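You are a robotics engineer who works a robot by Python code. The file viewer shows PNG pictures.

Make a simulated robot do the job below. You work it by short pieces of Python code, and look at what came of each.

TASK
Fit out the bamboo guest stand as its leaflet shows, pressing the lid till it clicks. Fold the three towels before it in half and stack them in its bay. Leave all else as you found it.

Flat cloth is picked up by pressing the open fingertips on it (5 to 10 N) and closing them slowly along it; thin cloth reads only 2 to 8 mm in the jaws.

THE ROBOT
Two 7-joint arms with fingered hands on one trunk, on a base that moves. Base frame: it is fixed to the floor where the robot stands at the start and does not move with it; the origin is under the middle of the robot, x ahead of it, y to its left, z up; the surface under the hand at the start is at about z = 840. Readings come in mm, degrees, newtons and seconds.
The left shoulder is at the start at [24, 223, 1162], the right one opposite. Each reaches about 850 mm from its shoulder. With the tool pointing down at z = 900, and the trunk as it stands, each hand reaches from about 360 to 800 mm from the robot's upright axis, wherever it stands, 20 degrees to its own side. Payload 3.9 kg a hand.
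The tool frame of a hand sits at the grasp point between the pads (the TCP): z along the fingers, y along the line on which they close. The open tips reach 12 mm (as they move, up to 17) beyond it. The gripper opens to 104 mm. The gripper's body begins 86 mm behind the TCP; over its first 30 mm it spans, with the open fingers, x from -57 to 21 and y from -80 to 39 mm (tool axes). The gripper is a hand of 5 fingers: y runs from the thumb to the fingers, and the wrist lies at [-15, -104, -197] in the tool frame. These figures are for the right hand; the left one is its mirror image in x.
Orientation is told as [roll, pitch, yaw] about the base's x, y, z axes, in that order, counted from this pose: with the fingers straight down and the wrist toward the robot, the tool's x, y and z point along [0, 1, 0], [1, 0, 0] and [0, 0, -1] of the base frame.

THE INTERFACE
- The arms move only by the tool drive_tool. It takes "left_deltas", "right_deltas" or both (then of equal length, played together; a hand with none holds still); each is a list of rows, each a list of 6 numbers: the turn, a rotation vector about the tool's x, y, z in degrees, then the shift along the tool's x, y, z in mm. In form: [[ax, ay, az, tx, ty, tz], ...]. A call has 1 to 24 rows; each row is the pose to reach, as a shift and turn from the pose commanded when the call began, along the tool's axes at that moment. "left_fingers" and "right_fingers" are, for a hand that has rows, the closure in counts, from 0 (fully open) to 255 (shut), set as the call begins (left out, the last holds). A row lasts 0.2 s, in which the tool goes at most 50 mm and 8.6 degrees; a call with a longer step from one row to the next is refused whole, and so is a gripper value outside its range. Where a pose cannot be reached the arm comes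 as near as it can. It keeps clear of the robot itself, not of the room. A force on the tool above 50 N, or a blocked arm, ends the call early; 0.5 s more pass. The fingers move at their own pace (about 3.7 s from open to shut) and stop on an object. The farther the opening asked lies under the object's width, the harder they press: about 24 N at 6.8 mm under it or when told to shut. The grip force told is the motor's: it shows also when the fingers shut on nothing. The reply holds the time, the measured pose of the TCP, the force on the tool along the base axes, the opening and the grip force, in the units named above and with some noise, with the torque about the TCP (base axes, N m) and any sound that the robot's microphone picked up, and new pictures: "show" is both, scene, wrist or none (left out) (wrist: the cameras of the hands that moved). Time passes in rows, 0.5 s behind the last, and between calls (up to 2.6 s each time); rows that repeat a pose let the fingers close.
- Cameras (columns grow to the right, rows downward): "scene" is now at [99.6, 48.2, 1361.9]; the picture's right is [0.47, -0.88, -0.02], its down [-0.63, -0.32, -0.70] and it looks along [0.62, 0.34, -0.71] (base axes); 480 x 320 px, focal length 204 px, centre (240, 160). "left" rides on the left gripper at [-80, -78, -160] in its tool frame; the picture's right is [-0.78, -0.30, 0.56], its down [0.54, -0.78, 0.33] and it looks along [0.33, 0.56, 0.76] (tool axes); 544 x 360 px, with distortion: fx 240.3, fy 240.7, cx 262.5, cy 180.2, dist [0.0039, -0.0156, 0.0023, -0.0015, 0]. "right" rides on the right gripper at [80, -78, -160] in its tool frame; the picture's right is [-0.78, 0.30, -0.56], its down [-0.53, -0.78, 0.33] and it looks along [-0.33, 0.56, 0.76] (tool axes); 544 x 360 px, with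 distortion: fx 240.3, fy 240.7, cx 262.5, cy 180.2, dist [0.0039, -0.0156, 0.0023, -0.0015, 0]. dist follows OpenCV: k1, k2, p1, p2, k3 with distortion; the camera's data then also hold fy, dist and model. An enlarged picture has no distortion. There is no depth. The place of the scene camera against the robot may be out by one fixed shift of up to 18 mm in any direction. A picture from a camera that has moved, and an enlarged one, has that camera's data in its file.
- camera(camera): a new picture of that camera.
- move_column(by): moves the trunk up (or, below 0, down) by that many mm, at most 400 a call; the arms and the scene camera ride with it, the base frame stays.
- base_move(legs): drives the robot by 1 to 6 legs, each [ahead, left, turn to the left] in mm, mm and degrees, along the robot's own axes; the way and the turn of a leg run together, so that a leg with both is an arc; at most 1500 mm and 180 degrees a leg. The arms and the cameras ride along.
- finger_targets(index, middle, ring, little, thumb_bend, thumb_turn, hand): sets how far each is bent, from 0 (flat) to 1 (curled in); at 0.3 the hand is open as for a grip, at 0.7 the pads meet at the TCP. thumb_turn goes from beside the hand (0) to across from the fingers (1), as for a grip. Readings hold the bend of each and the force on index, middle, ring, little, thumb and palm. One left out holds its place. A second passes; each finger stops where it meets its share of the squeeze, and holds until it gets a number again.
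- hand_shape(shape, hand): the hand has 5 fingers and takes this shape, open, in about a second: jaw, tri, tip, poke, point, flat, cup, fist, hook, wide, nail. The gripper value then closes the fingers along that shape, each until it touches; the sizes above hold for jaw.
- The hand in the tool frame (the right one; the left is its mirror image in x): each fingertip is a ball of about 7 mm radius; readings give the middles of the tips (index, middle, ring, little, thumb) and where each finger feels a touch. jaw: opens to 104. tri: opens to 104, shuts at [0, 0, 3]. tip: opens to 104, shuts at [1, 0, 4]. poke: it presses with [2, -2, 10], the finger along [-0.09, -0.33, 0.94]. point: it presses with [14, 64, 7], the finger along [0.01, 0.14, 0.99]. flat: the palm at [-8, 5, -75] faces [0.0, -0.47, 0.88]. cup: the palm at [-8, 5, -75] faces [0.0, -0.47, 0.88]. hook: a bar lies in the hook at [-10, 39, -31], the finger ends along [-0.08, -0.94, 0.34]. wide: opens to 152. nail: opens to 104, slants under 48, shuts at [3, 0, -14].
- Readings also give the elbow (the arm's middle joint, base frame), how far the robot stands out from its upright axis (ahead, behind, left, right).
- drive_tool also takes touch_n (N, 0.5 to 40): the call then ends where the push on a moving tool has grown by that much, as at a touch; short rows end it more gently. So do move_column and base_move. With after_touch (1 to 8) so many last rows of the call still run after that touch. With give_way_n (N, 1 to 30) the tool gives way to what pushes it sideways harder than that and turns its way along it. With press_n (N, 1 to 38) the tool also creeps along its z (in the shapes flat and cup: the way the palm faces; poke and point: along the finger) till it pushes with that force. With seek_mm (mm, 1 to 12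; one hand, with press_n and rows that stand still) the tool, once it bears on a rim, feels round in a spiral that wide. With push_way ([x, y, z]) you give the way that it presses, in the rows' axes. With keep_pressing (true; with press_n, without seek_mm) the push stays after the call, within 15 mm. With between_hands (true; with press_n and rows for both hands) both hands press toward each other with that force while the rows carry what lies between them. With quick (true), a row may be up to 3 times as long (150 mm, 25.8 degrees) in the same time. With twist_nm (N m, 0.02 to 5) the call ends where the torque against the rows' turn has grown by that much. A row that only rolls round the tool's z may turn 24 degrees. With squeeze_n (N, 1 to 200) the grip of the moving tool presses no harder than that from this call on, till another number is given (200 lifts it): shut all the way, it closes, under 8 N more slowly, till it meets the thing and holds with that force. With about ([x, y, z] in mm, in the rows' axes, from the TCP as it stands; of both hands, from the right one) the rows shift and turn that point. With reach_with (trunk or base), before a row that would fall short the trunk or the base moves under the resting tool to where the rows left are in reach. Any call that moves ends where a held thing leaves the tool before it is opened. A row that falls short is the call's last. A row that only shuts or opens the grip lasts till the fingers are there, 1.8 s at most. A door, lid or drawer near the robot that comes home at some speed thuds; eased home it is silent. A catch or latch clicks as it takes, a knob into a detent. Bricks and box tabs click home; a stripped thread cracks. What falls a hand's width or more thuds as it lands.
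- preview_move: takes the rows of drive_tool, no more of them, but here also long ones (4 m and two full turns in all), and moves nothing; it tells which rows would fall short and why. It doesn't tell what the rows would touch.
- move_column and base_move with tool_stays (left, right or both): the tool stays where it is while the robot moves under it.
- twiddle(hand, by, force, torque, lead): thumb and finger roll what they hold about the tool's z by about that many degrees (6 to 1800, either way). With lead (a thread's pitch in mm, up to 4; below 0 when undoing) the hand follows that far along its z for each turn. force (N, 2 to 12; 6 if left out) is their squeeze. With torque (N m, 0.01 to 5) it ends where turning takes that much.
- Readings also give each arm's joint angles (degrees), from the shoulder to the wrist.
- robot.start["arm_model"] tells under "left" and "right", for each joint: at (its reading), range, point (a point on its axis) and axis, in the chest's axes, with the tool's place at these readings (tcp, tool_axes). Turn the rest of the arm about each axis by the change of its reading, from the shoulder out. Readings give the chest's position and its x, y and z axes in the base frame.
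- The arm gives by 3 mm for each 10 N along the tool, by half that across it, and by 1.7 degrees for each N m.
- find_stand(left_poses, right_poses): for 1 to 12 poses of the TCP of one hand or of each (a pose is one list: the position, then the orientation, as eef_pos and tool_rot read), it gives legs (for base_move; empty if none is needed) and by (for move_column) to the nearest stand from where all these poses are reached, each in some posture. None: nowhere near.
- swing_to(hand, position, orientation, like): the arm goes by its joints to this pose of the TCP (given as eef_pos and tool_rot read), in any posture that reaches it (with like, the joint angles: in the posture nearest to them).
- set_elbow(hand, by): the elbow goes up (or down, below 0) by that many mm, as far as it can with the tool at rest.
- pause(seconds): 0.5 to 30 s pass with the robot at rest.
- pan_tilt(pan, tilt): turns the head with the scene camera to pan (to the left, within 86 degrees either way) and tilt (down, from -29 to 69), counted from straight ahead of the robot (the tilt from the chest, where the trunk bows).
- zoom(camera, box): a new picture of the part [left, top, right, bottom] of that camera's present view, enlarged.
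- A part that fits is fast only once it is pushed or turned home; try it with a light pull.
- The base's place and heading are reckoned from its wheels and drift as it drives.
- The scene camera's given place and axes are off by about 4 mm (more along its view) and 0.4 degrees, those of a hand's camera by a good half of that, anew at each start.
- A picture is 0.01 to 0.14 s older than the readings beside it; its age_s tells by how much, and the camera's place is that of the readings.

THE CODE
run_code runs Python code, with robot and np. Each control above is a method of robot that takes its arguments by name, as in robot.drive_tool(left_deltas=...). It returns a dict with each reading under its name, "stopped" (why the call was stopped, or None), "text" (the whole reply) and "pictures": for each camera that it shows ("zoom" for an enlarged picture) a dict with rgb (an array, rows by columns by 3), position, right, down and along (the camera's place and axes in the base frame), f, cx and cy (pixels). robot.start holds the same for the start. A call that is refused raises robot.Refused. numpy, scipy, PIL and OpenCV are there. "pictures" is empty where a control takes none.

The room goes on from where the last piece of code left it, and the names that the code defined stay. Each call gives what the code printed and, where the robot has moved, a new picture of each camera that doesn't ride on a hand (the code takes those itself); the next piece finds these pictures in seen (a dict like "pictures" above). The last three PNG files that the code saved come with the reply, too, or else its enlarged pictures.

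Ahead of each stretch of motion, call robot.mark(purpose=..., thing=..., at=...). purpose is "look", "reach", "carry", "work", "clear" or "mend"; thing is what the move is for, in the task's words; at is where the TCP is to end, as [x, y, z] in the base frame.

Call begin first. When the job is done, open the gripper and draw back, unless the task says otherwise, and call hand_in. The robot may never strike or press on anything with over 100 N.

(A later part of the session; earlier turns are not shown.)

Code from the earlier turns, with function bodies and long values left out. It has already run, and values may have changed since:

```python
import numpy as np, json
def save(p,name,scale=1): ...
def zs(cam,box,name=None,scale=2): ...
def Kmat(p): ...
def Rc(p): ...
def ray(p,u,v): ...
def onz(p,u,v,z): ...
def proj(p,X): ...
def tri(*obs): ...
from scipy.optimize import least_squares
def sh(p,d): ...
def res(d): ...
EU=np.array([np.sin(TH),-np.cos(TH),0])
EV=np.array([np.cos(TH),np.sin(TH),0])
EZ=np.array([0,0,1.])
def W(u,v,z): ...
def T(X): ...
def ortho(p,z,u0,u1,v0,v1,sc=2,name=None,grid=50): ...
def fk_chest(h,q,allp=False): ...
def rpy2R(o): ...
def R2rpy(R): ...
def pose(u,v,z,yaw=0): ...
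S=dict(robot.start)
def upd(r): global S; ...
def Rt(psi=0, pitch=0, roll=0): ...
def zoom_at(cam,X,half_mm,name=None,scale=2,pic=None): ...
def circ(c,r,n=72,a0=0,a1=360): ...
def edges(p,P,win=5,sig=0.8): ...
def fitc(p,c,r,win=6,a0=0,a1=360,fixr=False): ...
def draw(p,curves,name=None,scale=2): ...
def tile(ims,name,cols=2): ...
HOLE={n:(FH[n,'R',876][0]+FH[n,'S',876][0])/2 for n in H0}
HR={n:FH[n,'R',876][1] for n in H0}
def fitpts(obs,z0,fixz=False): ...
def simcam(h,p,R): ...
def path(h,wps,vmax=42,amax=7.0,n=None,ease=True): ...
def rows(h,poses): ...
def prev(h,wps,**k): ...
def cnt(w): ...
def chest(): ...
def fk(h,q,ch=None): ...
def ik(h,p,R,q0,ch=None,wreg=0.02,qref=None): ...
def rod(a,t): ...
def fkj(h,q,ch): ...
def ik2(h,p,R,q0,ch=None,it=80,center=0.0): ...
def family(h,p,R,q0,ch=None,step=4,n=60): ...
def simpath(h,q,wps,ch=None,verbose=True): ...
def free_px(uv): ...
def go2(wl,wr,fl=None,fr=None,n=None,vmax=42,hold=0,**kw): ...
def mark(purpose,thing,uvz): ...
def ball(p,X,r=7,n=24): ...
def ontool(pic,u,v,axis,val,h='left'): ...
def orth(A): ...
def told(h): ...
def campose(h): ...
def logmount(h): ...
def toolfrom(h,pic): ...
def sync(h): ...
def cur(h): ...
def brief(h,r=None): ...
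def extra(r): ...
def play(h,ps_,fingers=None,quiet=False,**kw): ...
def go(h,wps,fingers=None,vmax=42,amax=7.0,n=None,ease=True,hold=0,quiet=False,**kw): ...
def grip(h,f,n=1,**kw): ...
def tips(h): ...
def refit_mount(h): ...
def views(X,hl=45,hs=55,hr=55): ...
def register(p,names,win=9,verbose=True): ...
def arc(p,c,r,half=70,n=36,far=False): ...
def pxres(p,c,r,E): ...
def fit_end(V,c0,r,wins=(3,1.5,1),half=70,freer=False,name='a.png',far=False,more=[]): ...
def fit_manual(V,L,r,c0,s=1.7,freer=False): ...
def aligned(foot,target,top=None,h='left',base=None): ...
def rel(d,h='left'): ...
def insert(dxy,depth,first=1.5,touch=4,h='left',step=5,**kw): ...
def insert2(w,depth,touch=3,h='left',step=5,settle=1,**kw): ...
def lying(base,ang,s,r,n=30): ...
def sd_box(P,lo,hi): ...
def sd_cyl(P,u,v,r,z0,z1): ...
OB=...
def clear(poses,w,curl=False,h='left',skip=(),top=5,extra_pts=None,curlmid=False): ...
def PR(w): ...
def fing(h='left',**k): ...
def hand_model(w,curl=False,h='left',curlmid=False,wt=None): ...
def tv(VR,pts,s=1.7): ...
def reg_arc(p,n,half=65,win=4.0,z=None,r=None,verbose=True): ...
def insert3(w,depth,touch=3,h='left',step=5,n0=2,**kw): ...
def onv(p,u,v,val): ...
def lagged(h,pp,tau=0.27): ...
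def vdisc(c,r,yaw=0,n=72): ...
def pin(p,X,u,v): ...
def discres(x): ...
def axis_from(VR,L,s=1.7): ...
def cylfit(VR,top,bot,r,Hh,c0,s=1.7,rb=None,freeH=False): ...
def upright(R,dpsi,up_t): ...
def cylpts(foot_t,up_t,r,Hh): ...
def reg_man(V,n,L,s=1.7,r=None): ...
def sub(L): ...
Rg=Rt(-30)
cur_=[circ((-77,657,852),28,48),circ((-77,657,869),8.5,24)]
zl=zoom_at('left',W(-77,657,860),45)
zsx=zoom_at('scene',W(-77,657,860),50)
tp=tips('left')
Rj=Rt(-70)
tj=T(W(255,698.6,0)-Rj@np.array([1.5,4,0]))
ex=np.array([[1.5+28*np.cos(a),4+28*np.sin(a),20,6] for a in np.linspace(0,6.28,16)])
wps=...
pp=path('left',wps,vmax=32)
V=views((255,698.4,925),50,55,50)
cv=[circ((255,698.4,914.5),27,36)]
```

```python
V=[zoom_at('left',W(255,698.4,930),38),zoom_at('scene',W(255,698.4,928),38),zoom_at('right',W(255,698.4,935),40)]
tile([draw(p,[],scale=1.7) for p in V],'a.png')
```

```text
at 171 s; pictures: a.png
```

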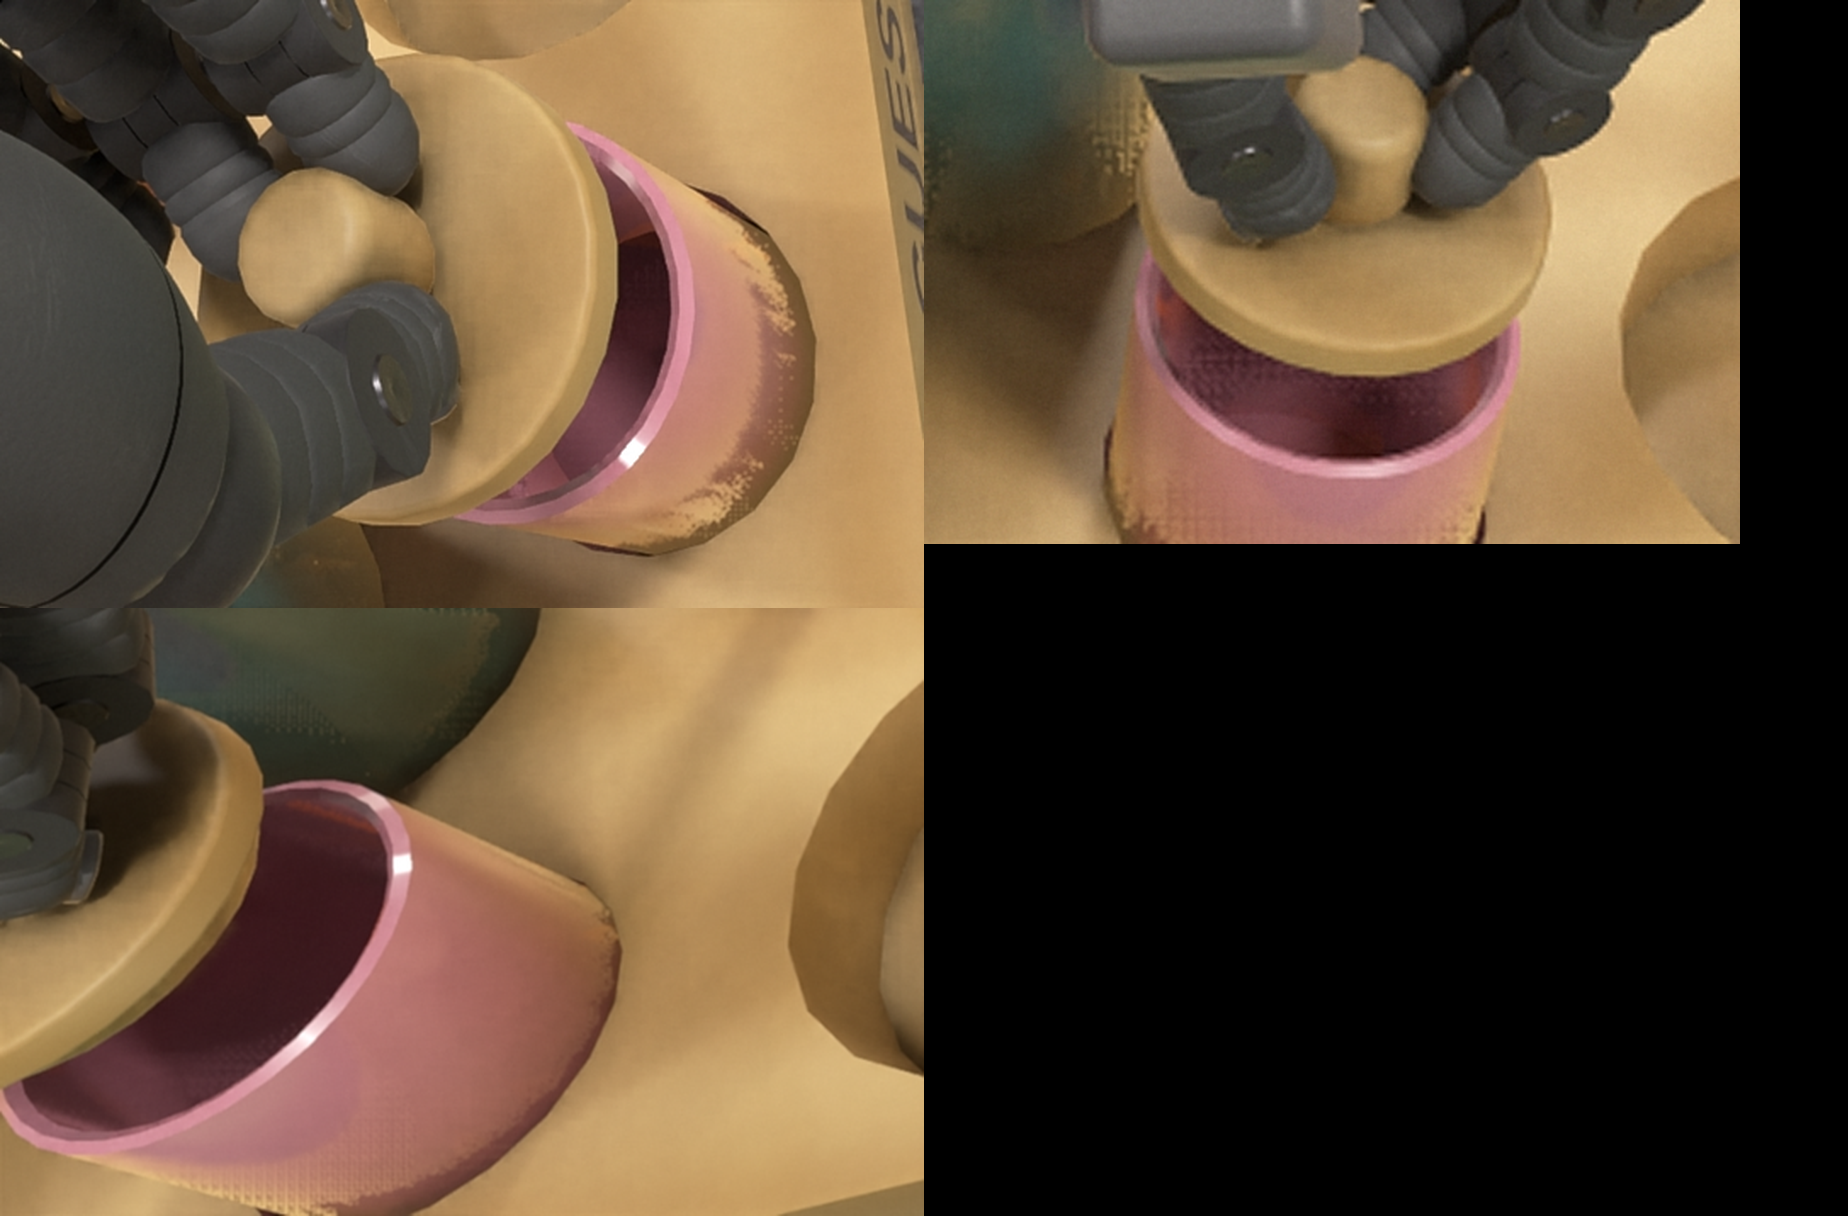

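```python
HOLE['jartop']=np.array([255.5,698.6,915.5]); HR['jartop']=26.9
LJ=[[(580,126),(622,148),(660,190),(686,250),(693,312),(684,372),(658,440),(620,481),(577,508),(525,523),(480,520)],
[(1140,275),(1134,312),(1148,365),(1190,425),(1260,462),(1355,478),(1430,465),(1490,423),(1519,360)],
[(270,789),(325,780),(365,785),(398,812),(411,860),(400,925),(365,990),(315,1050),(250,1100),(160,1143),(90,1156),(25,1143)]]
VR=reg_man(V,'jartop',LJ)
offs=[(0,0),(924,0),(0,608)]
def px(L): return [(np.array(l,float)-o)/1.7 if len(l) else np.zeros((0,2)) for l,o in zip(L,offs)]
def circ3(c,n,r,N=360):
    n=n/np.linalg.norm(n); a=np.cross(n,EV); a/=np.linalg.norm(a); b=np.cross(n,a); t=np.linspace(0,2*np.pi,N)
    return c+r*(np.cos(t)[:,None]*a+np.sin(t)[:,None]*b)
def res3(p,c,n,r,E):
    if not len(E): return np.zeros(0)
    uv=proj(p,circ3(c,n,r)); A=uv[:-1];B=uv[1:]; d=B-A; out=[]
    k=np.linalg.norm(c-p['position'])/p['f']; cc=uv.mean(0)
    for e in E:
        t=np.clip(((e-A)*d).sum(1)/(d*d).sum(1),0,1); Q=A+t[:,None]*d; dd=np.linalg.norm(Q-e,axis=1); i=dd.argmin()
        out.append(dd[i]*k*np.sign((e-Q[i])@(Q[i]-cc)))
    return np.array(out)
LB=px([[(590,150),(610,203),(618,270),(609,340),(580,413),(540,460),(490,498),(445,518)],
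[(1143,235),(1170,287),(1230,340),(1300,367),(1375,376),(1450,363),(1505,332),(1540,280)],
[(262,790),(258,830),(235,880),(200,930),(140,990),(70,1045),(10,1082)]])
LK=px([[(240,255),(252,205),(290,173),(330,170),(250,295),(285,322)],[(1297,95),(1320,68),(1365,55),(1405,70),(1426,105)],[]])
LT=px([[(400,55),(440,55),(200,295),(205,270)],[(1150,150),(1545,180)],[(180,705),(220,722)]])
def f(x):
    c=W(*x[:3]); n=EZ+x[3]*EU+x[4]*EV; n=n/np.linalg.norm(n)
    return np.concatenate([res3(p,c,n,27.8,E) for p,E in zip(VR,LB)]+[res3(p,c+n*x[5],n,8.5,E) for p,E in zip(VR,LK)]+[res3(p,c+n*x[6],n,27.6,E) for p,E in zip(VR,LT)])
s_=least_squares(f,[255,700,940,0,0,20,4.5],loss='soft_l1',f_scale=.3); x=s_.x; print(x.round(2),np.degrees(x[3:5]).round(1),s_.fun.round(1))
c=W(*x[:3]); n=EZ+x[3]*EU+x[4]*EV; n/=np.linalg.norm(n)
tile([draw(p,[circ3(c,n,27.8,60),circ3(c+n*x[5],n,8.5,24),circ3(c-n*7,n,23.5,40),circ(HOLE['jartop'],26.9,40)],scale=1.7) for p in VR],'a.png')
```

```text
reg [1.5 1.9] 0.62
   reg [0.2 0.9] 0.73
   reg [ 1.6 -1.3] 0.6
[254.7 698.2 940.9  -0.    0.   22.2   3.8] [-1.4  0.9] [ 0.4  0.3  0.3  0.4  0.5  0.1  0.1  0.2  0.4  0.4  0.3 -0.1 -0.1  0.   0.2 -0.  -0.   0.4  0.1 -0.3 -1.1 -1.2 -0.7 -0.5 -0.1 -0.   0.6 -0.5 -0.1
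  0.  -0.2  0.7  0.8  0.4 -0.4 -0.4  0.5  0.1 -0.4  0.   0.4  1.1]
at 171 s; pictures: a.png
```

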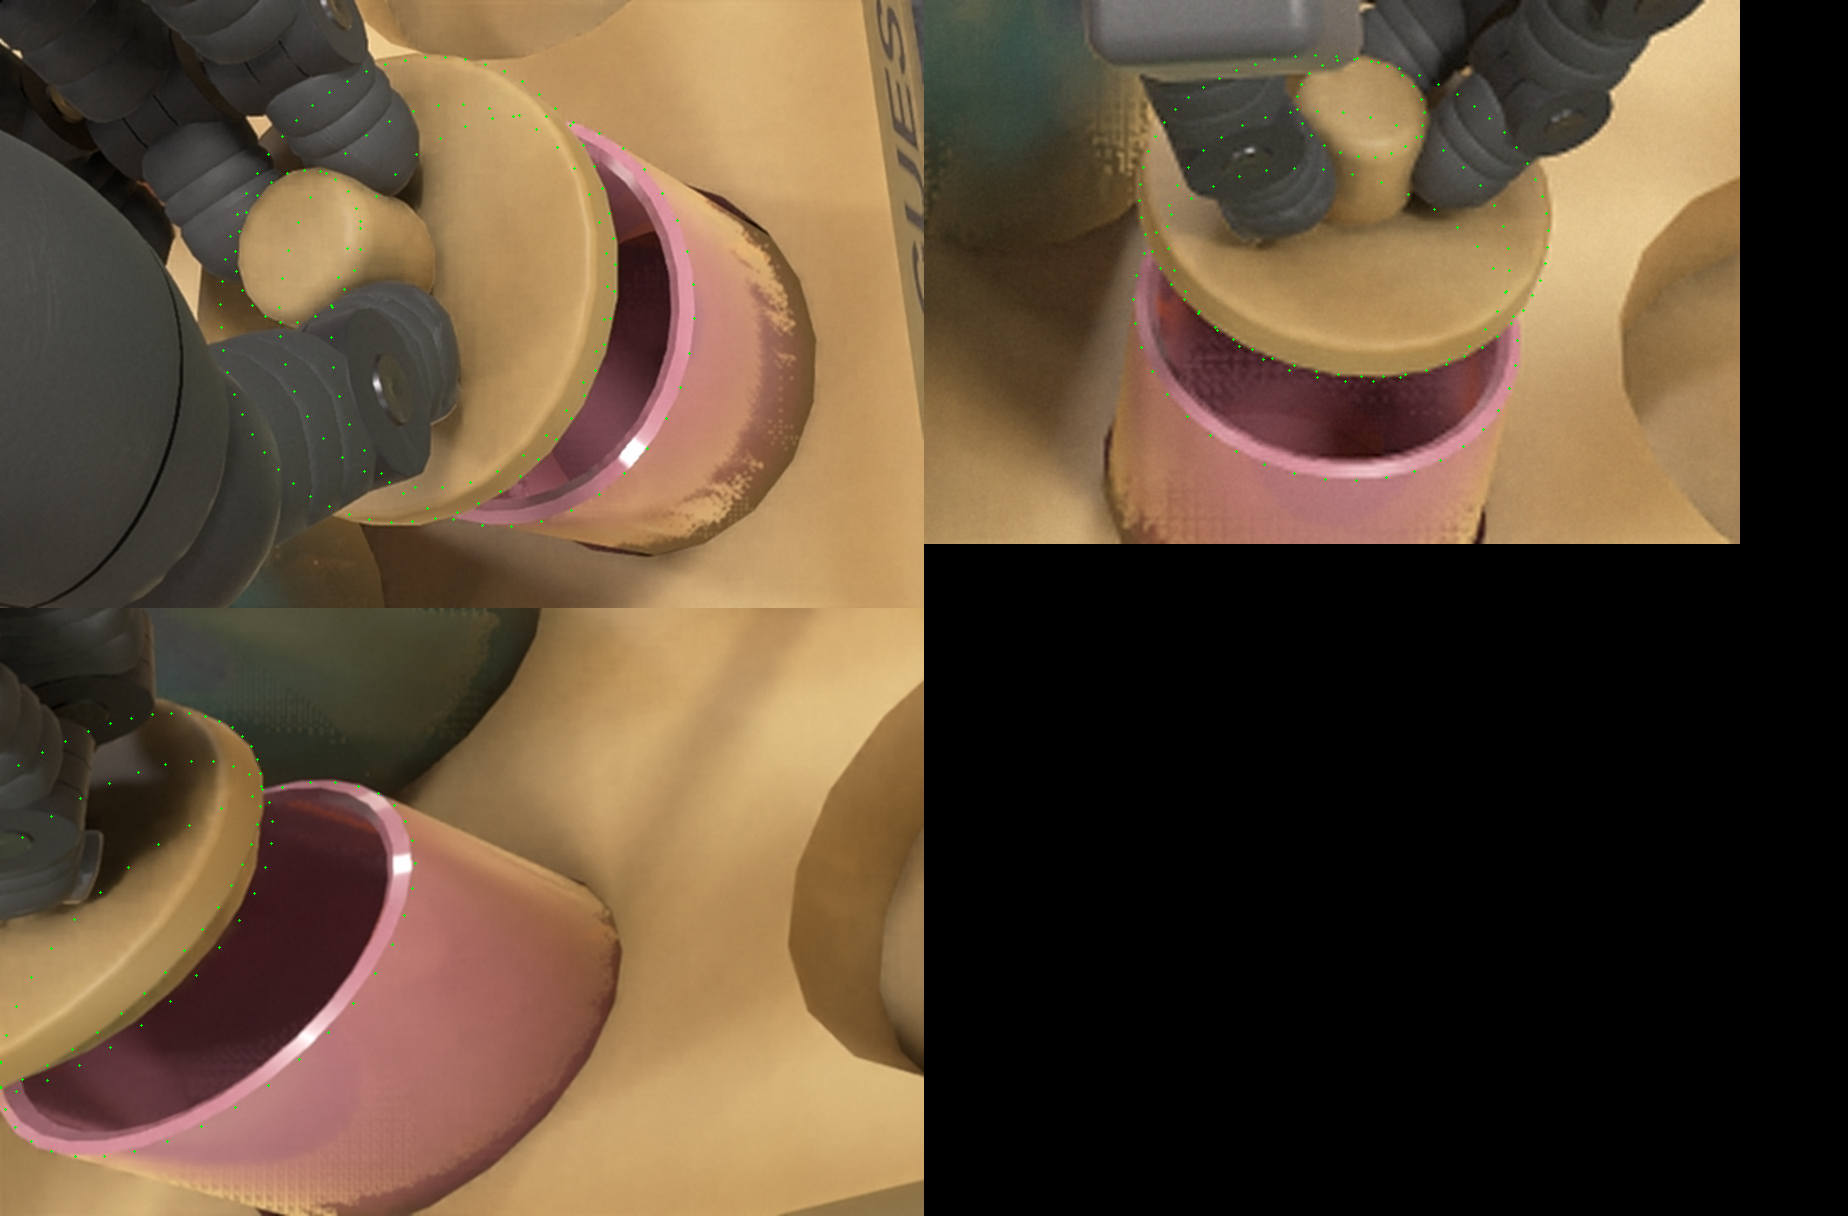

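```python
sync('left')
w=aligned(x[:3],(255.5,698.6,928),T(c+n*30)); print(w[0])
mark('carry','wooden lid',w[0]-np.array([0,0,12.5]))
r=insert3(w,15,touch=4,step=3,n0=2)
print(S['left_fingertips'])
V=[zoom_at('left',W(255,698.4,920),38),zoom_at('scene',W(255,698.4,918),38),zoom_at('right',W(255,698.4,918),40)]
tile([draw(p,[],scale=1.7) for p in V],'a.png')
```

```text
[252.8 697.5 945. ]
left t 173.6 uvz [253.3 698.1 934.9] rpy [  1.3   1.2 -69.6] F [0.1 0.  0.8] M [ 0.02 -0.01  0.02] w 9.9 ff 11.1 [6.1, 6.9, 0.0, 0.0, 10.1, 0.0] stop stopped in row 8 (left hand): the force on the tool changed by as much as was asked; the commanded pose now lies on the row's line, as far along as the tool got
   cam-derived [253.3 698.2 934.8] cmd [253.3 698.2 934.8]
  > left_touch: [[-4.0, 11.1, 2.9], [7.8, 10.6, 4.9], -, -, [-0.7, -3.9, 1.6]]
  > stopped in row 8 (left hand): the force on the tool changed by as much as was asked; the commanded pose now lies on the row's line, as far along as the tool got
[[-7.1, 15.2, 2.8], [11.3, 14.0, 1.8], [28.5, 21.0, 0.4], [41.9, 21.4, -11.4], [-1.4, -9.2, 2.0]]
at 174 s; pictures: scene, a.png
```

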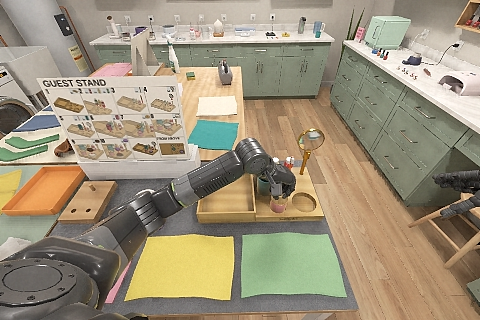

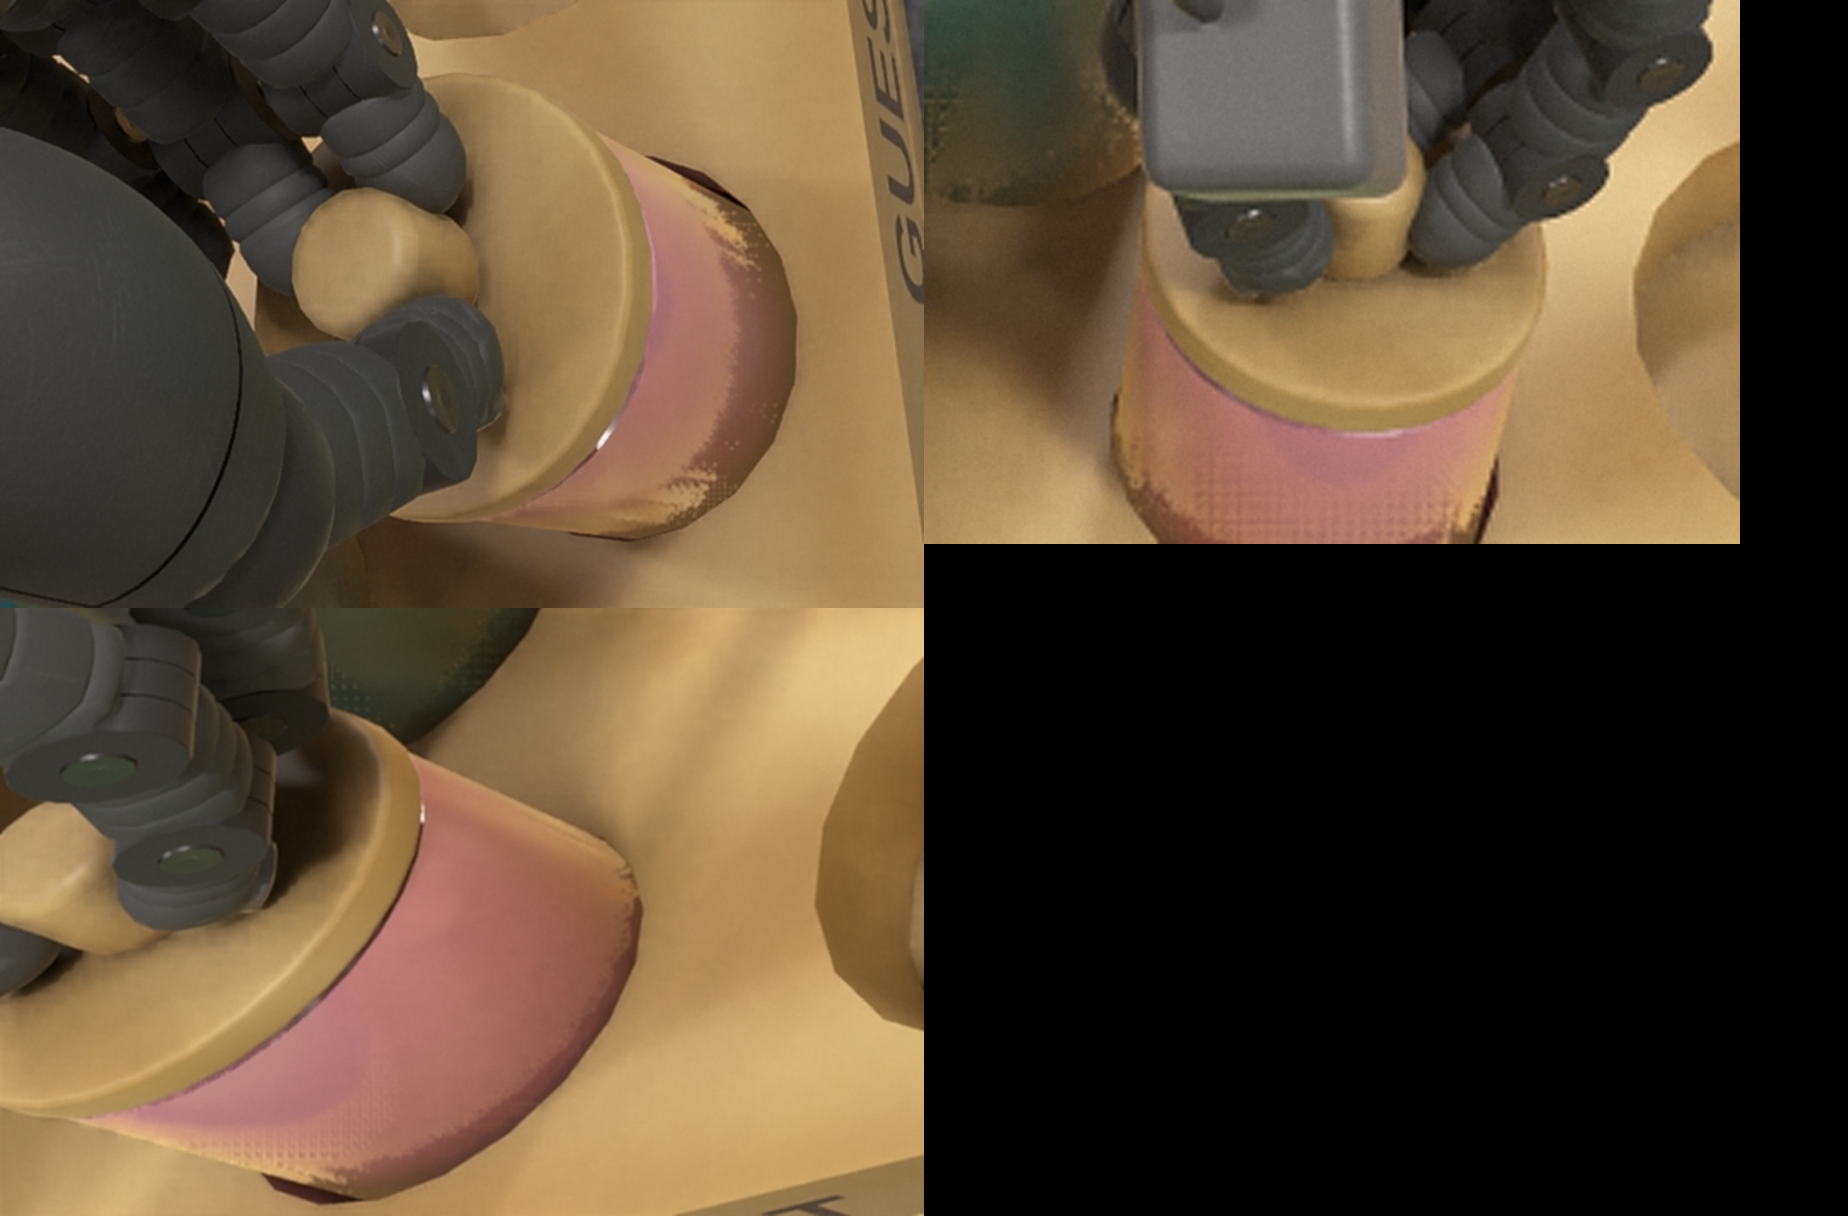

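```python
mark('work','wooden lid',(253.3,698.2,930))
p_,R_=cur('left'); way=(R_.T@(-EZ)).round(4).tolist()
r=play('left',[(p_,R_)]*7,press_n=25,push_way=way)
print(r['text'][:1500])
V=[zoom_at('left',W(255,698.4,920),38),zoom_at('scene',W(255,698.4,918),38),zoom_at('right',W(255,698.4,918),40)]
tile([draw(p,[],scale=1.7) for p in V],'a.png')
```

```text
left t 175.2 uvz [253.5 697.4 932.5] rpy [  1.5   0.4 -69.6] F [-3.1 -1.8 24.8] M [0.06 0.18 0.02] w 10.3 ff 19.1 [7.7, 4.6, 0.0, 0.0, 26.0, 0.0] stop None
   cam-derived [253.4 697.5 932.3] cmd [253.4 697.5 932.3]
  > left_mean force: [-2.07, 1.21, 17.81]
  > left_touch: [[-7.5, 12.2, 6.1], [7.9, 9.7, 1.4], -, -, [-3.0, -9.2, 8.4]]
  > right_mean force: [-0.26, 0.18, 1.34]
  > heard: snap
time_s: 175.2
left_eef_pos: [732.9, 116.4, 932.5]
left_tool_rot: [1.5, 0.4, -40.6]
left_force: [-3.1, 1.8, 24.8]
left_mean force: [-2.07, 1.21, 17.81]
left_torque: [0.06, 0.18, 0.02]
left_grip_width: 10.3
left_finger_force: 19.1
left_shape: fingers
left_bend: [0.66, 0.67, 0.6, 0.6, 0.63, 1.0]
left_finger forces: [7.7, 4.6, 0.0, 0.0, 26.0, 0.0]
left_fingertips: [[-6.6, 14.8, 2.1], [11.6, 13.7, 0.9], [28.5, 21.0, 0.4], [41.9, 21.4, -11.4], [-1.2, -9.7, 1.7]]
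left_touch: [[-7.5, 12.2, 6.1], [7.9, 9.7, 1.4], -, -, [-3.0, -9.2, 8.4]]
left_joint angles: [37.8, 32.3, -40.0, 99.3, 47.6, -71.0, -0.3]
left_elbow: [431.0, 372.0, 1052.0]
right_eef_pos: [810.8, -250.3, 1071.3]
right_tool_rot: [40.2, 0.0, -1.0]
right_force: [-0.2, 0.3, 1.5]
right_mean force: [-0.26, 0.18, 1.34]
right_torque: [-0.18, 0.08, -0.03]
right_grip_width: 103.6
right_finger_force: 0.0
right_shape: jaw
right_bend: [0.3, 0.3, 0.3, 0.3, 0.3, 0.97]
right_finger forces: [0.0, 0.0, 0.1, 0.0, 0.0, 0.0]
right_fingertips: [[5.5, 57.7, 2.7], [-10.7, 59.2, 4.1], [-27.6, 58.6, 0.4], [-42.5, 56.6, -18.7], [-0.6, -58.7, 2.0]]
right_joint angles: [77.1, 58.7, -81.0, 86.6, -80.6, 36.9, -145.8]
right_elbow: [429.0, -508.0, 1228.0]
left joints allow a turn about the tool's z of: [160.0, -110.0]
trunk travel left (down, up): [-380.0, 11.0]
robot x, y, heading: [234.0, -15.0, 0.0]
stands out: [650.0, 310.0, 470.0, 560.0]
chest position: [203.7, -16.7, 1265.9]
chest axes: [[1.0, -0.0004, 0.0006], [0.0004, 1.0, 0.001], [-0.0006, -0.001,
at 175 s; pictures: scene, a.png
```

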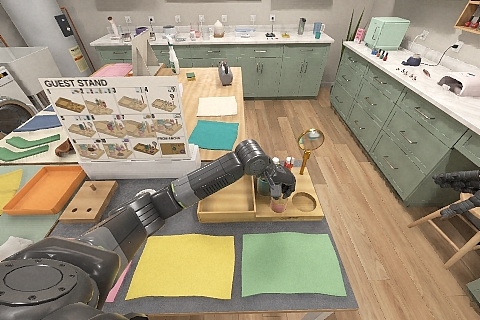

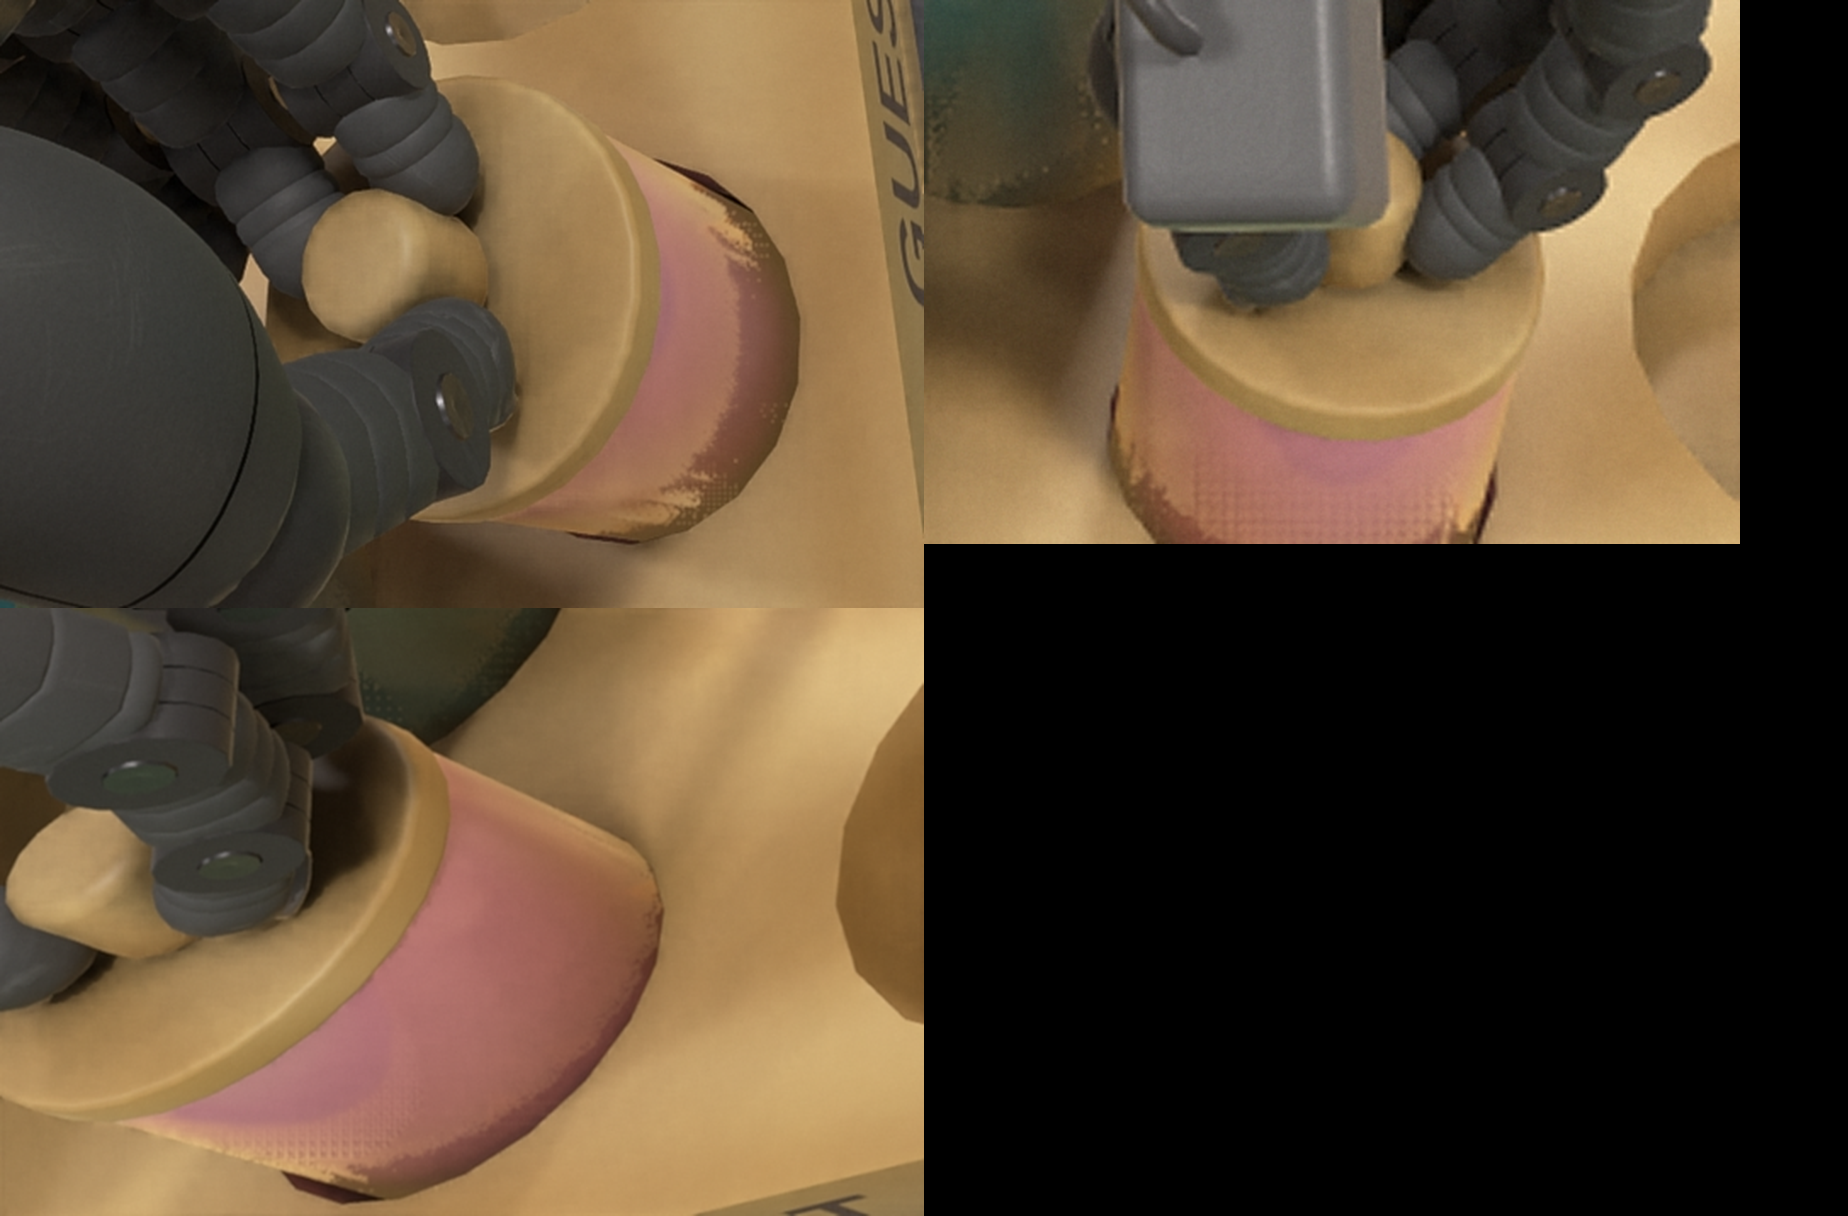

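```python
mark('work','wooden lid',(253.3,698.2,937))
p_,R_=cur('left')
r=play('left',[(p_+EZ*d,R_) for d in (4,8,11)])
V=[zoom_at('left',W(255,698.4,920),38),zoom_at('scene',W(255,698.4,918),38),zoom_at('right',W(255,698.4,918),40)]
tile([draw(p,[],scale=1.7) for p in V],'a.png')
```

```text
left t 176.2 uvz [253.7 697.8 932.8] rpy [  1.3   0.9 -69.7] F [0.5 0.2 6.7] M [0.01 0.01 0.01] w 10.8 ff 8.6 [5.3, 4.3, 0.1, 0.0, 8.7, 0.0] stop None
   cam-derived [253.6 697.8 932.8] cmd [253.4 697.5 943.3]
  > left_touch: [[-5.2, 11.8, 5.3], [8.3, 10.0, 1.9], -, -, [-1.2, -5.7, 3.8]]
at 176 s; pictures: scene, a.png
```

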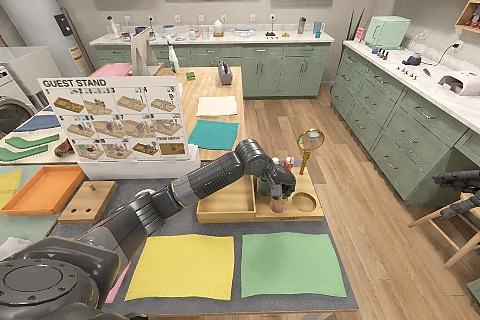

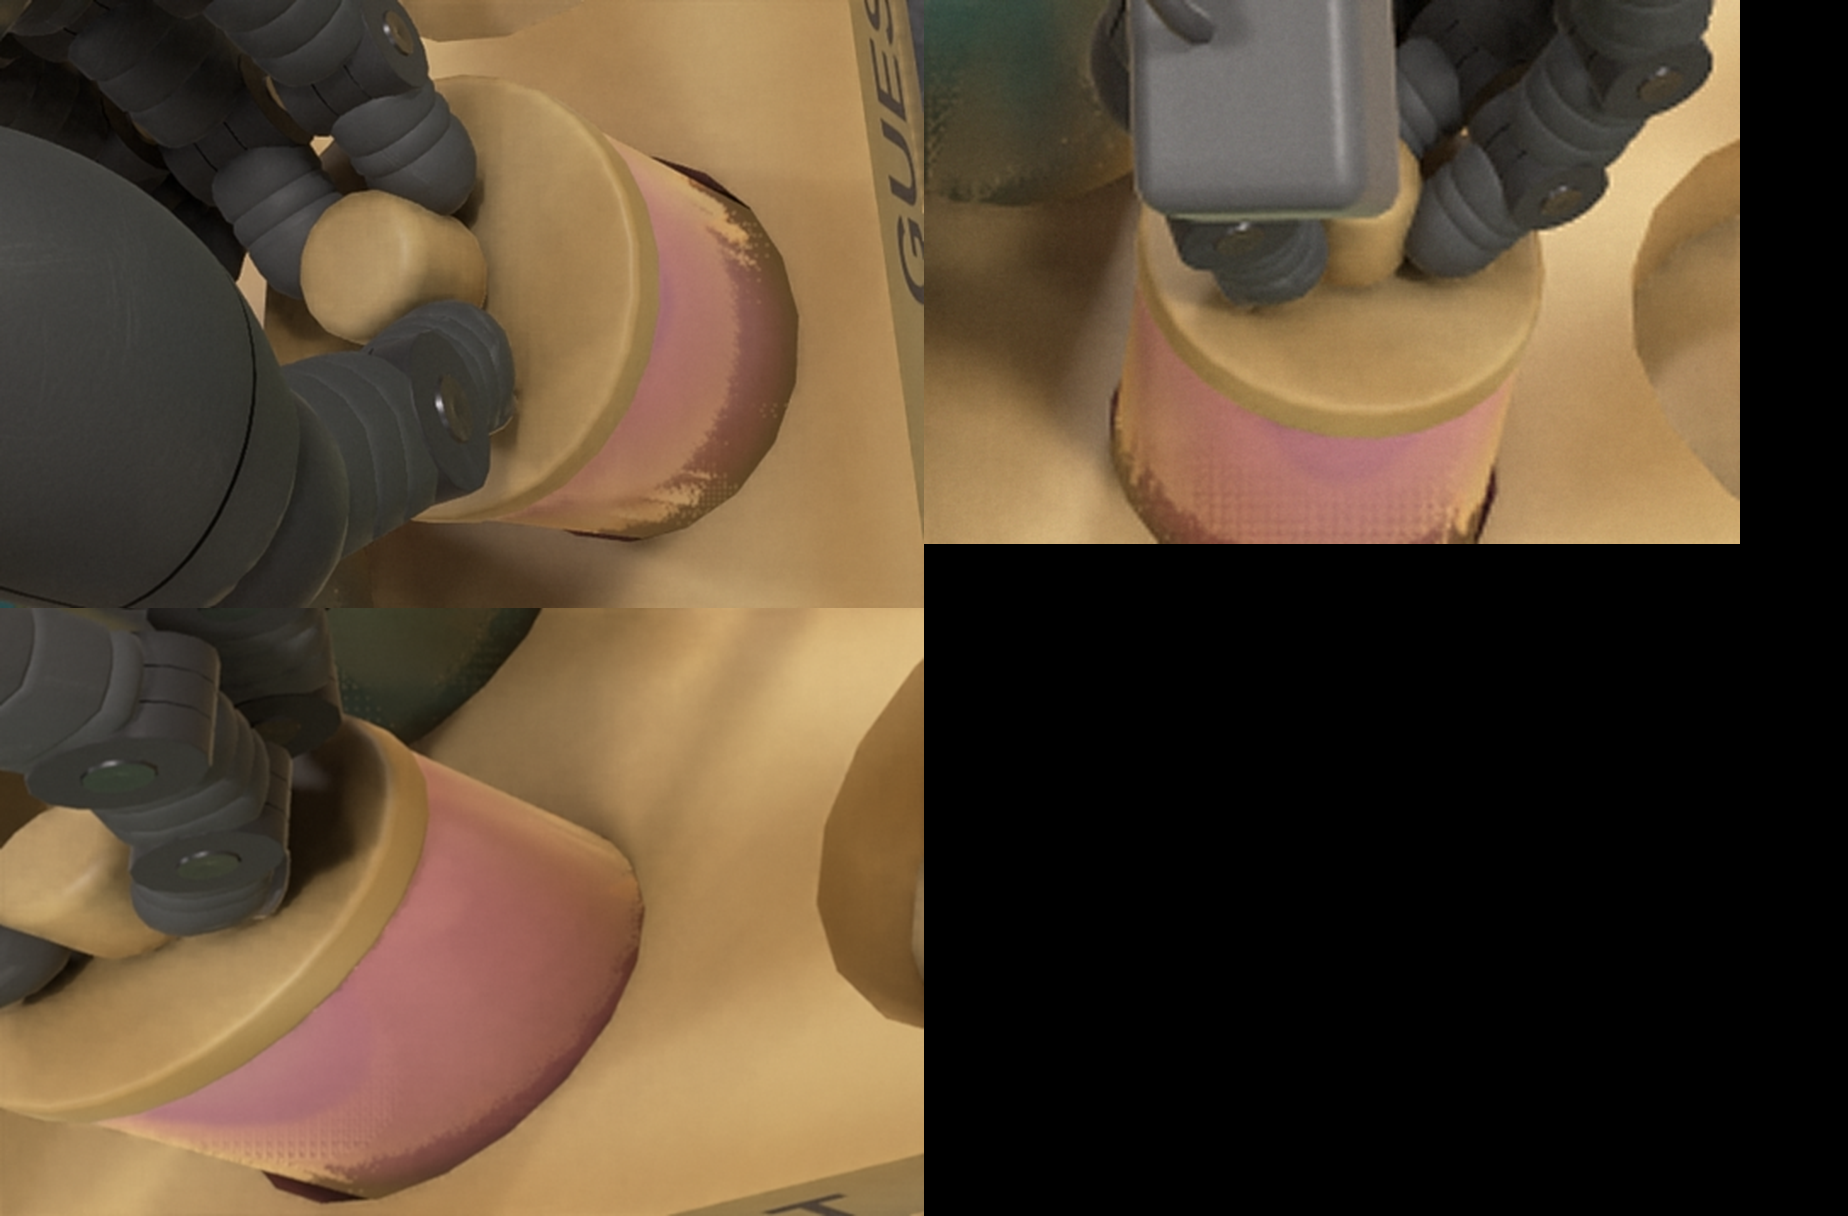

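```python
sync('left'); p_,R_=cur('left')
r=play('left',[(p_+EZ*d,R_) for d in (4,8.5)])
V=[zoom_at('left',W(255,698.4,920),38),zoom_at('scene',W(255,698.4,918),38),zoom_at('right',W(255,698.4,918),40)]
tile([draw(p,[],scale=1.7) for p in V],'a.png')
```

```text
left t 177.1 uvz [252.7 697.6 937.5] rpy [  1.3   1.2 -69.6] F [ 0.4 -0.1 -1.3] M [0.03 0.01 0.02] w 11.2 ff 5.1 [2.3, 3.5, 0.0, 0.1, 4.9, 0.0] stop None
   cam-derived [252.8 697.6 937.4] cmd [253.6 697.8 941.3]
  > left_touch: [[-4.6, 11.5, 2.9], [7.3, 10.4, 3.0], -, -, [-0.9, -5.4, 1.7]]
at 177 s; pictures: scene, a.png
```

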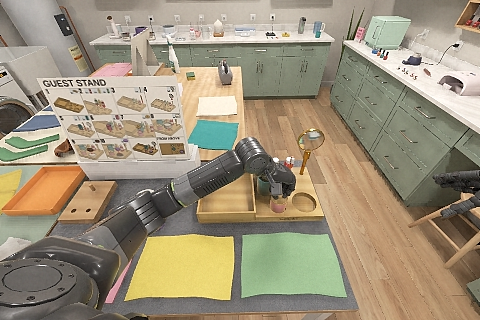

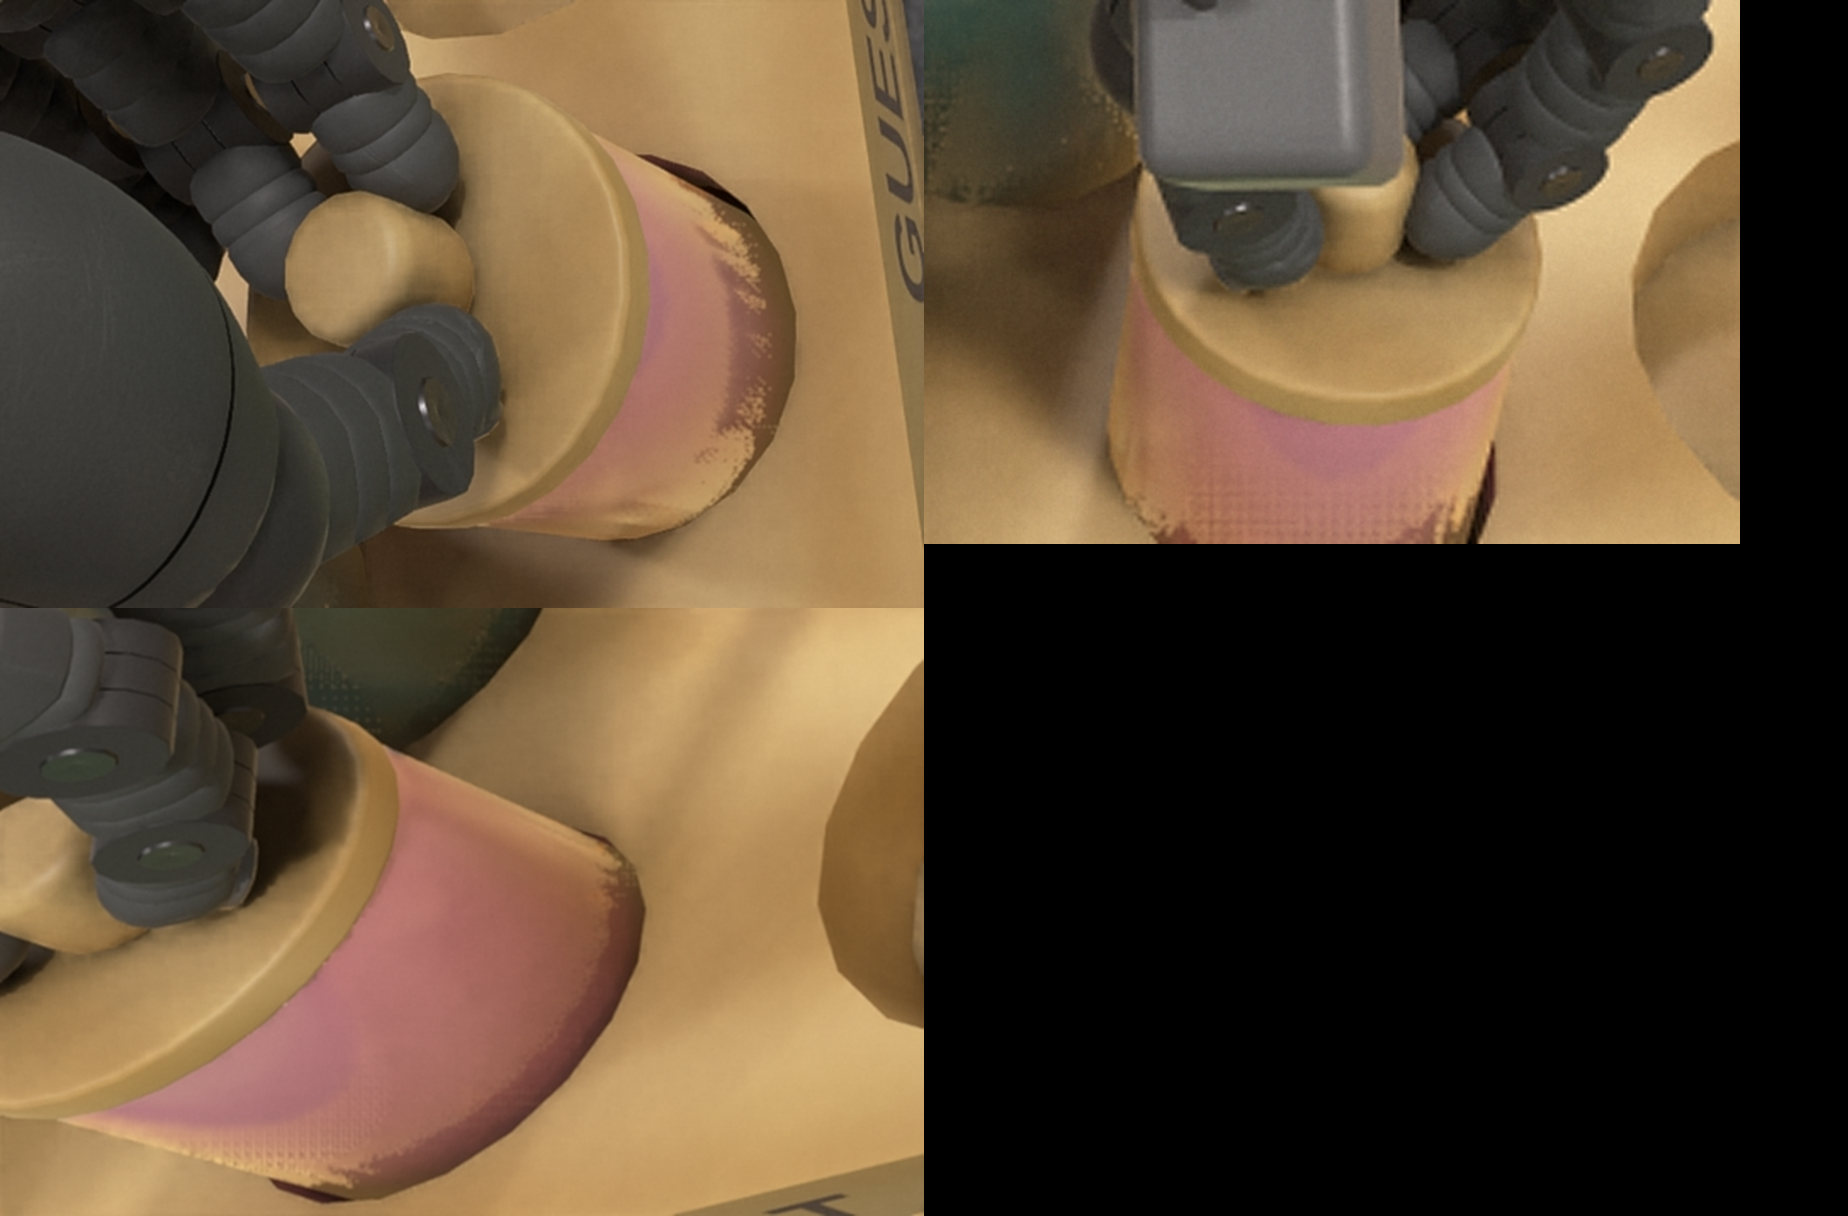

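```python
sync('left'); p_,R_=cur('left')
mark('carry','pink jar with its lid',(253.3,697.9,933))
r=play('left',[(W(253.1,697.8,935),R_),(W(253.3,697.9,932.8),R_)])
OB['jar']=('c',255.5,698.6,28,854,921); OB['knob']=('c',255.5,698.6,9,921,939); OB.pop('lid',None)
for psi in (0,-15,-30,-45):
    print('dish pick',psi,end=' '); clear([(W(-215.5,746,875),Rt(psi))],98,skip=('dish','table'))
for psi in (-15,-30,-45,-60,-75):
    print('dish in hole',psi,end=' '); clear([(W(350.3,714.4,889),Rt(psi))],92,skip=('deck',))
```

```text
left t 178.4 uvz [253.5 698.  933.6] rpy [  1.3   1.2 -69.6] F [-0.9 -0.5  1.7] M [ 0.04 -0.06  0.05] w 11.2 ff 5.5 [2.2, 4.0, 0.1, 0.0, 5.6, 0.0] stop None
   cam-derived [253.4 698.1 933.5] cmd [253.3 697.9 932.8]
  > left_touch: [[-4.7, 9.4, 3.6], [6.6, 9.6, 2.2], -, -, [-0.9, -4.6, 2.2]]
dish pick 0 clearance [((32.0, 'thumb', 0), 'soap'), ((53.5, 'middle', 0), 'box'), ((60.0, 'middle', 0), 'leaflet'), ((75.7, 'middle', 0), 'leaflet1'), ((77.1, 'index', 0), 'drain')]
dish pick -15 clearance [((45.4, 'thumb', 0), 'soap'), ((52.1, 'ring', 0), 'box'), ((57.9, 'ring', 0), 'leaflet'), ((62.8, 'index', 0), 'drain'), ((71.7, 'little', 0), 'leaflet1')]
dish pick -30 clearance [((48.7, 'index', 0), 'drain'), ((49.0, 'little', 0), 'box'), ((53.3, 'little', 0), 'leaflet'), ((59.7, 'thumb', 0), 'soap'), ((66.1, 'little', 0), 'leaflet1')]
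dish pick -45 clearance [((36.0, 'index', 0), 'drain'), ((48.7, 'little', 0), 'box'), ((52.3, 'little', 0), 'leaflet'), ((63.4, 'little', 0), 'leaflet1'), ((73.8, 'thumb', 0), 'soap')]
dish in hole -15 clearance [((8.9, 'little', 0), 'brush'), ((22.6, 'palm', 0), 'brushhead'), ((37.8, 'index', 0), 'table'), ((47.4, 'thumb', 0), 'jar'), ((50.1, 'little', 0), 'red')]
dish in hole -30 clearance [((16.3, 'little', 0), 'brush'), ((20.0, 'palm', 0), 'brushhead'), ((33.4, 'thumb', 0), 'jar'), ((37.8, 'index', 0), 'table'), ((48.0, 'little', 0), 'red')]
dish in hole -45 clearance [((17.9, 'palm', 0), 'brushhead'), ((19.2, 'thumb', 0), 'jar'), ((23.0, 'palm', 0), 'brush'), ((37.7, 'thumb', 0), 'knob'), ((37.8, 'index', 0), 'table')]
dish in hole -60 clearance [((5.7, 'thumb', 0), 'jar'), ((14.9, 'palm', 0), 'brushhead'), ((25.0, 'palm', 0), 'brush'), ((25.5, 'thumb', 0), 'knob'), ((37.8, 'index', 0), 'table')]
dish in hole -75 clearance [((-3.5, 'thumb', 0), 'jar'), ((10.2, 'palm', 0), 'brushhead'), ((17.6, 'thumb', 0), 'knob'), ((21.3, 'palm', 0), 'brush'), ((37.8, 'index', 0), 'table')]
at 178 s; pictures: scene
```

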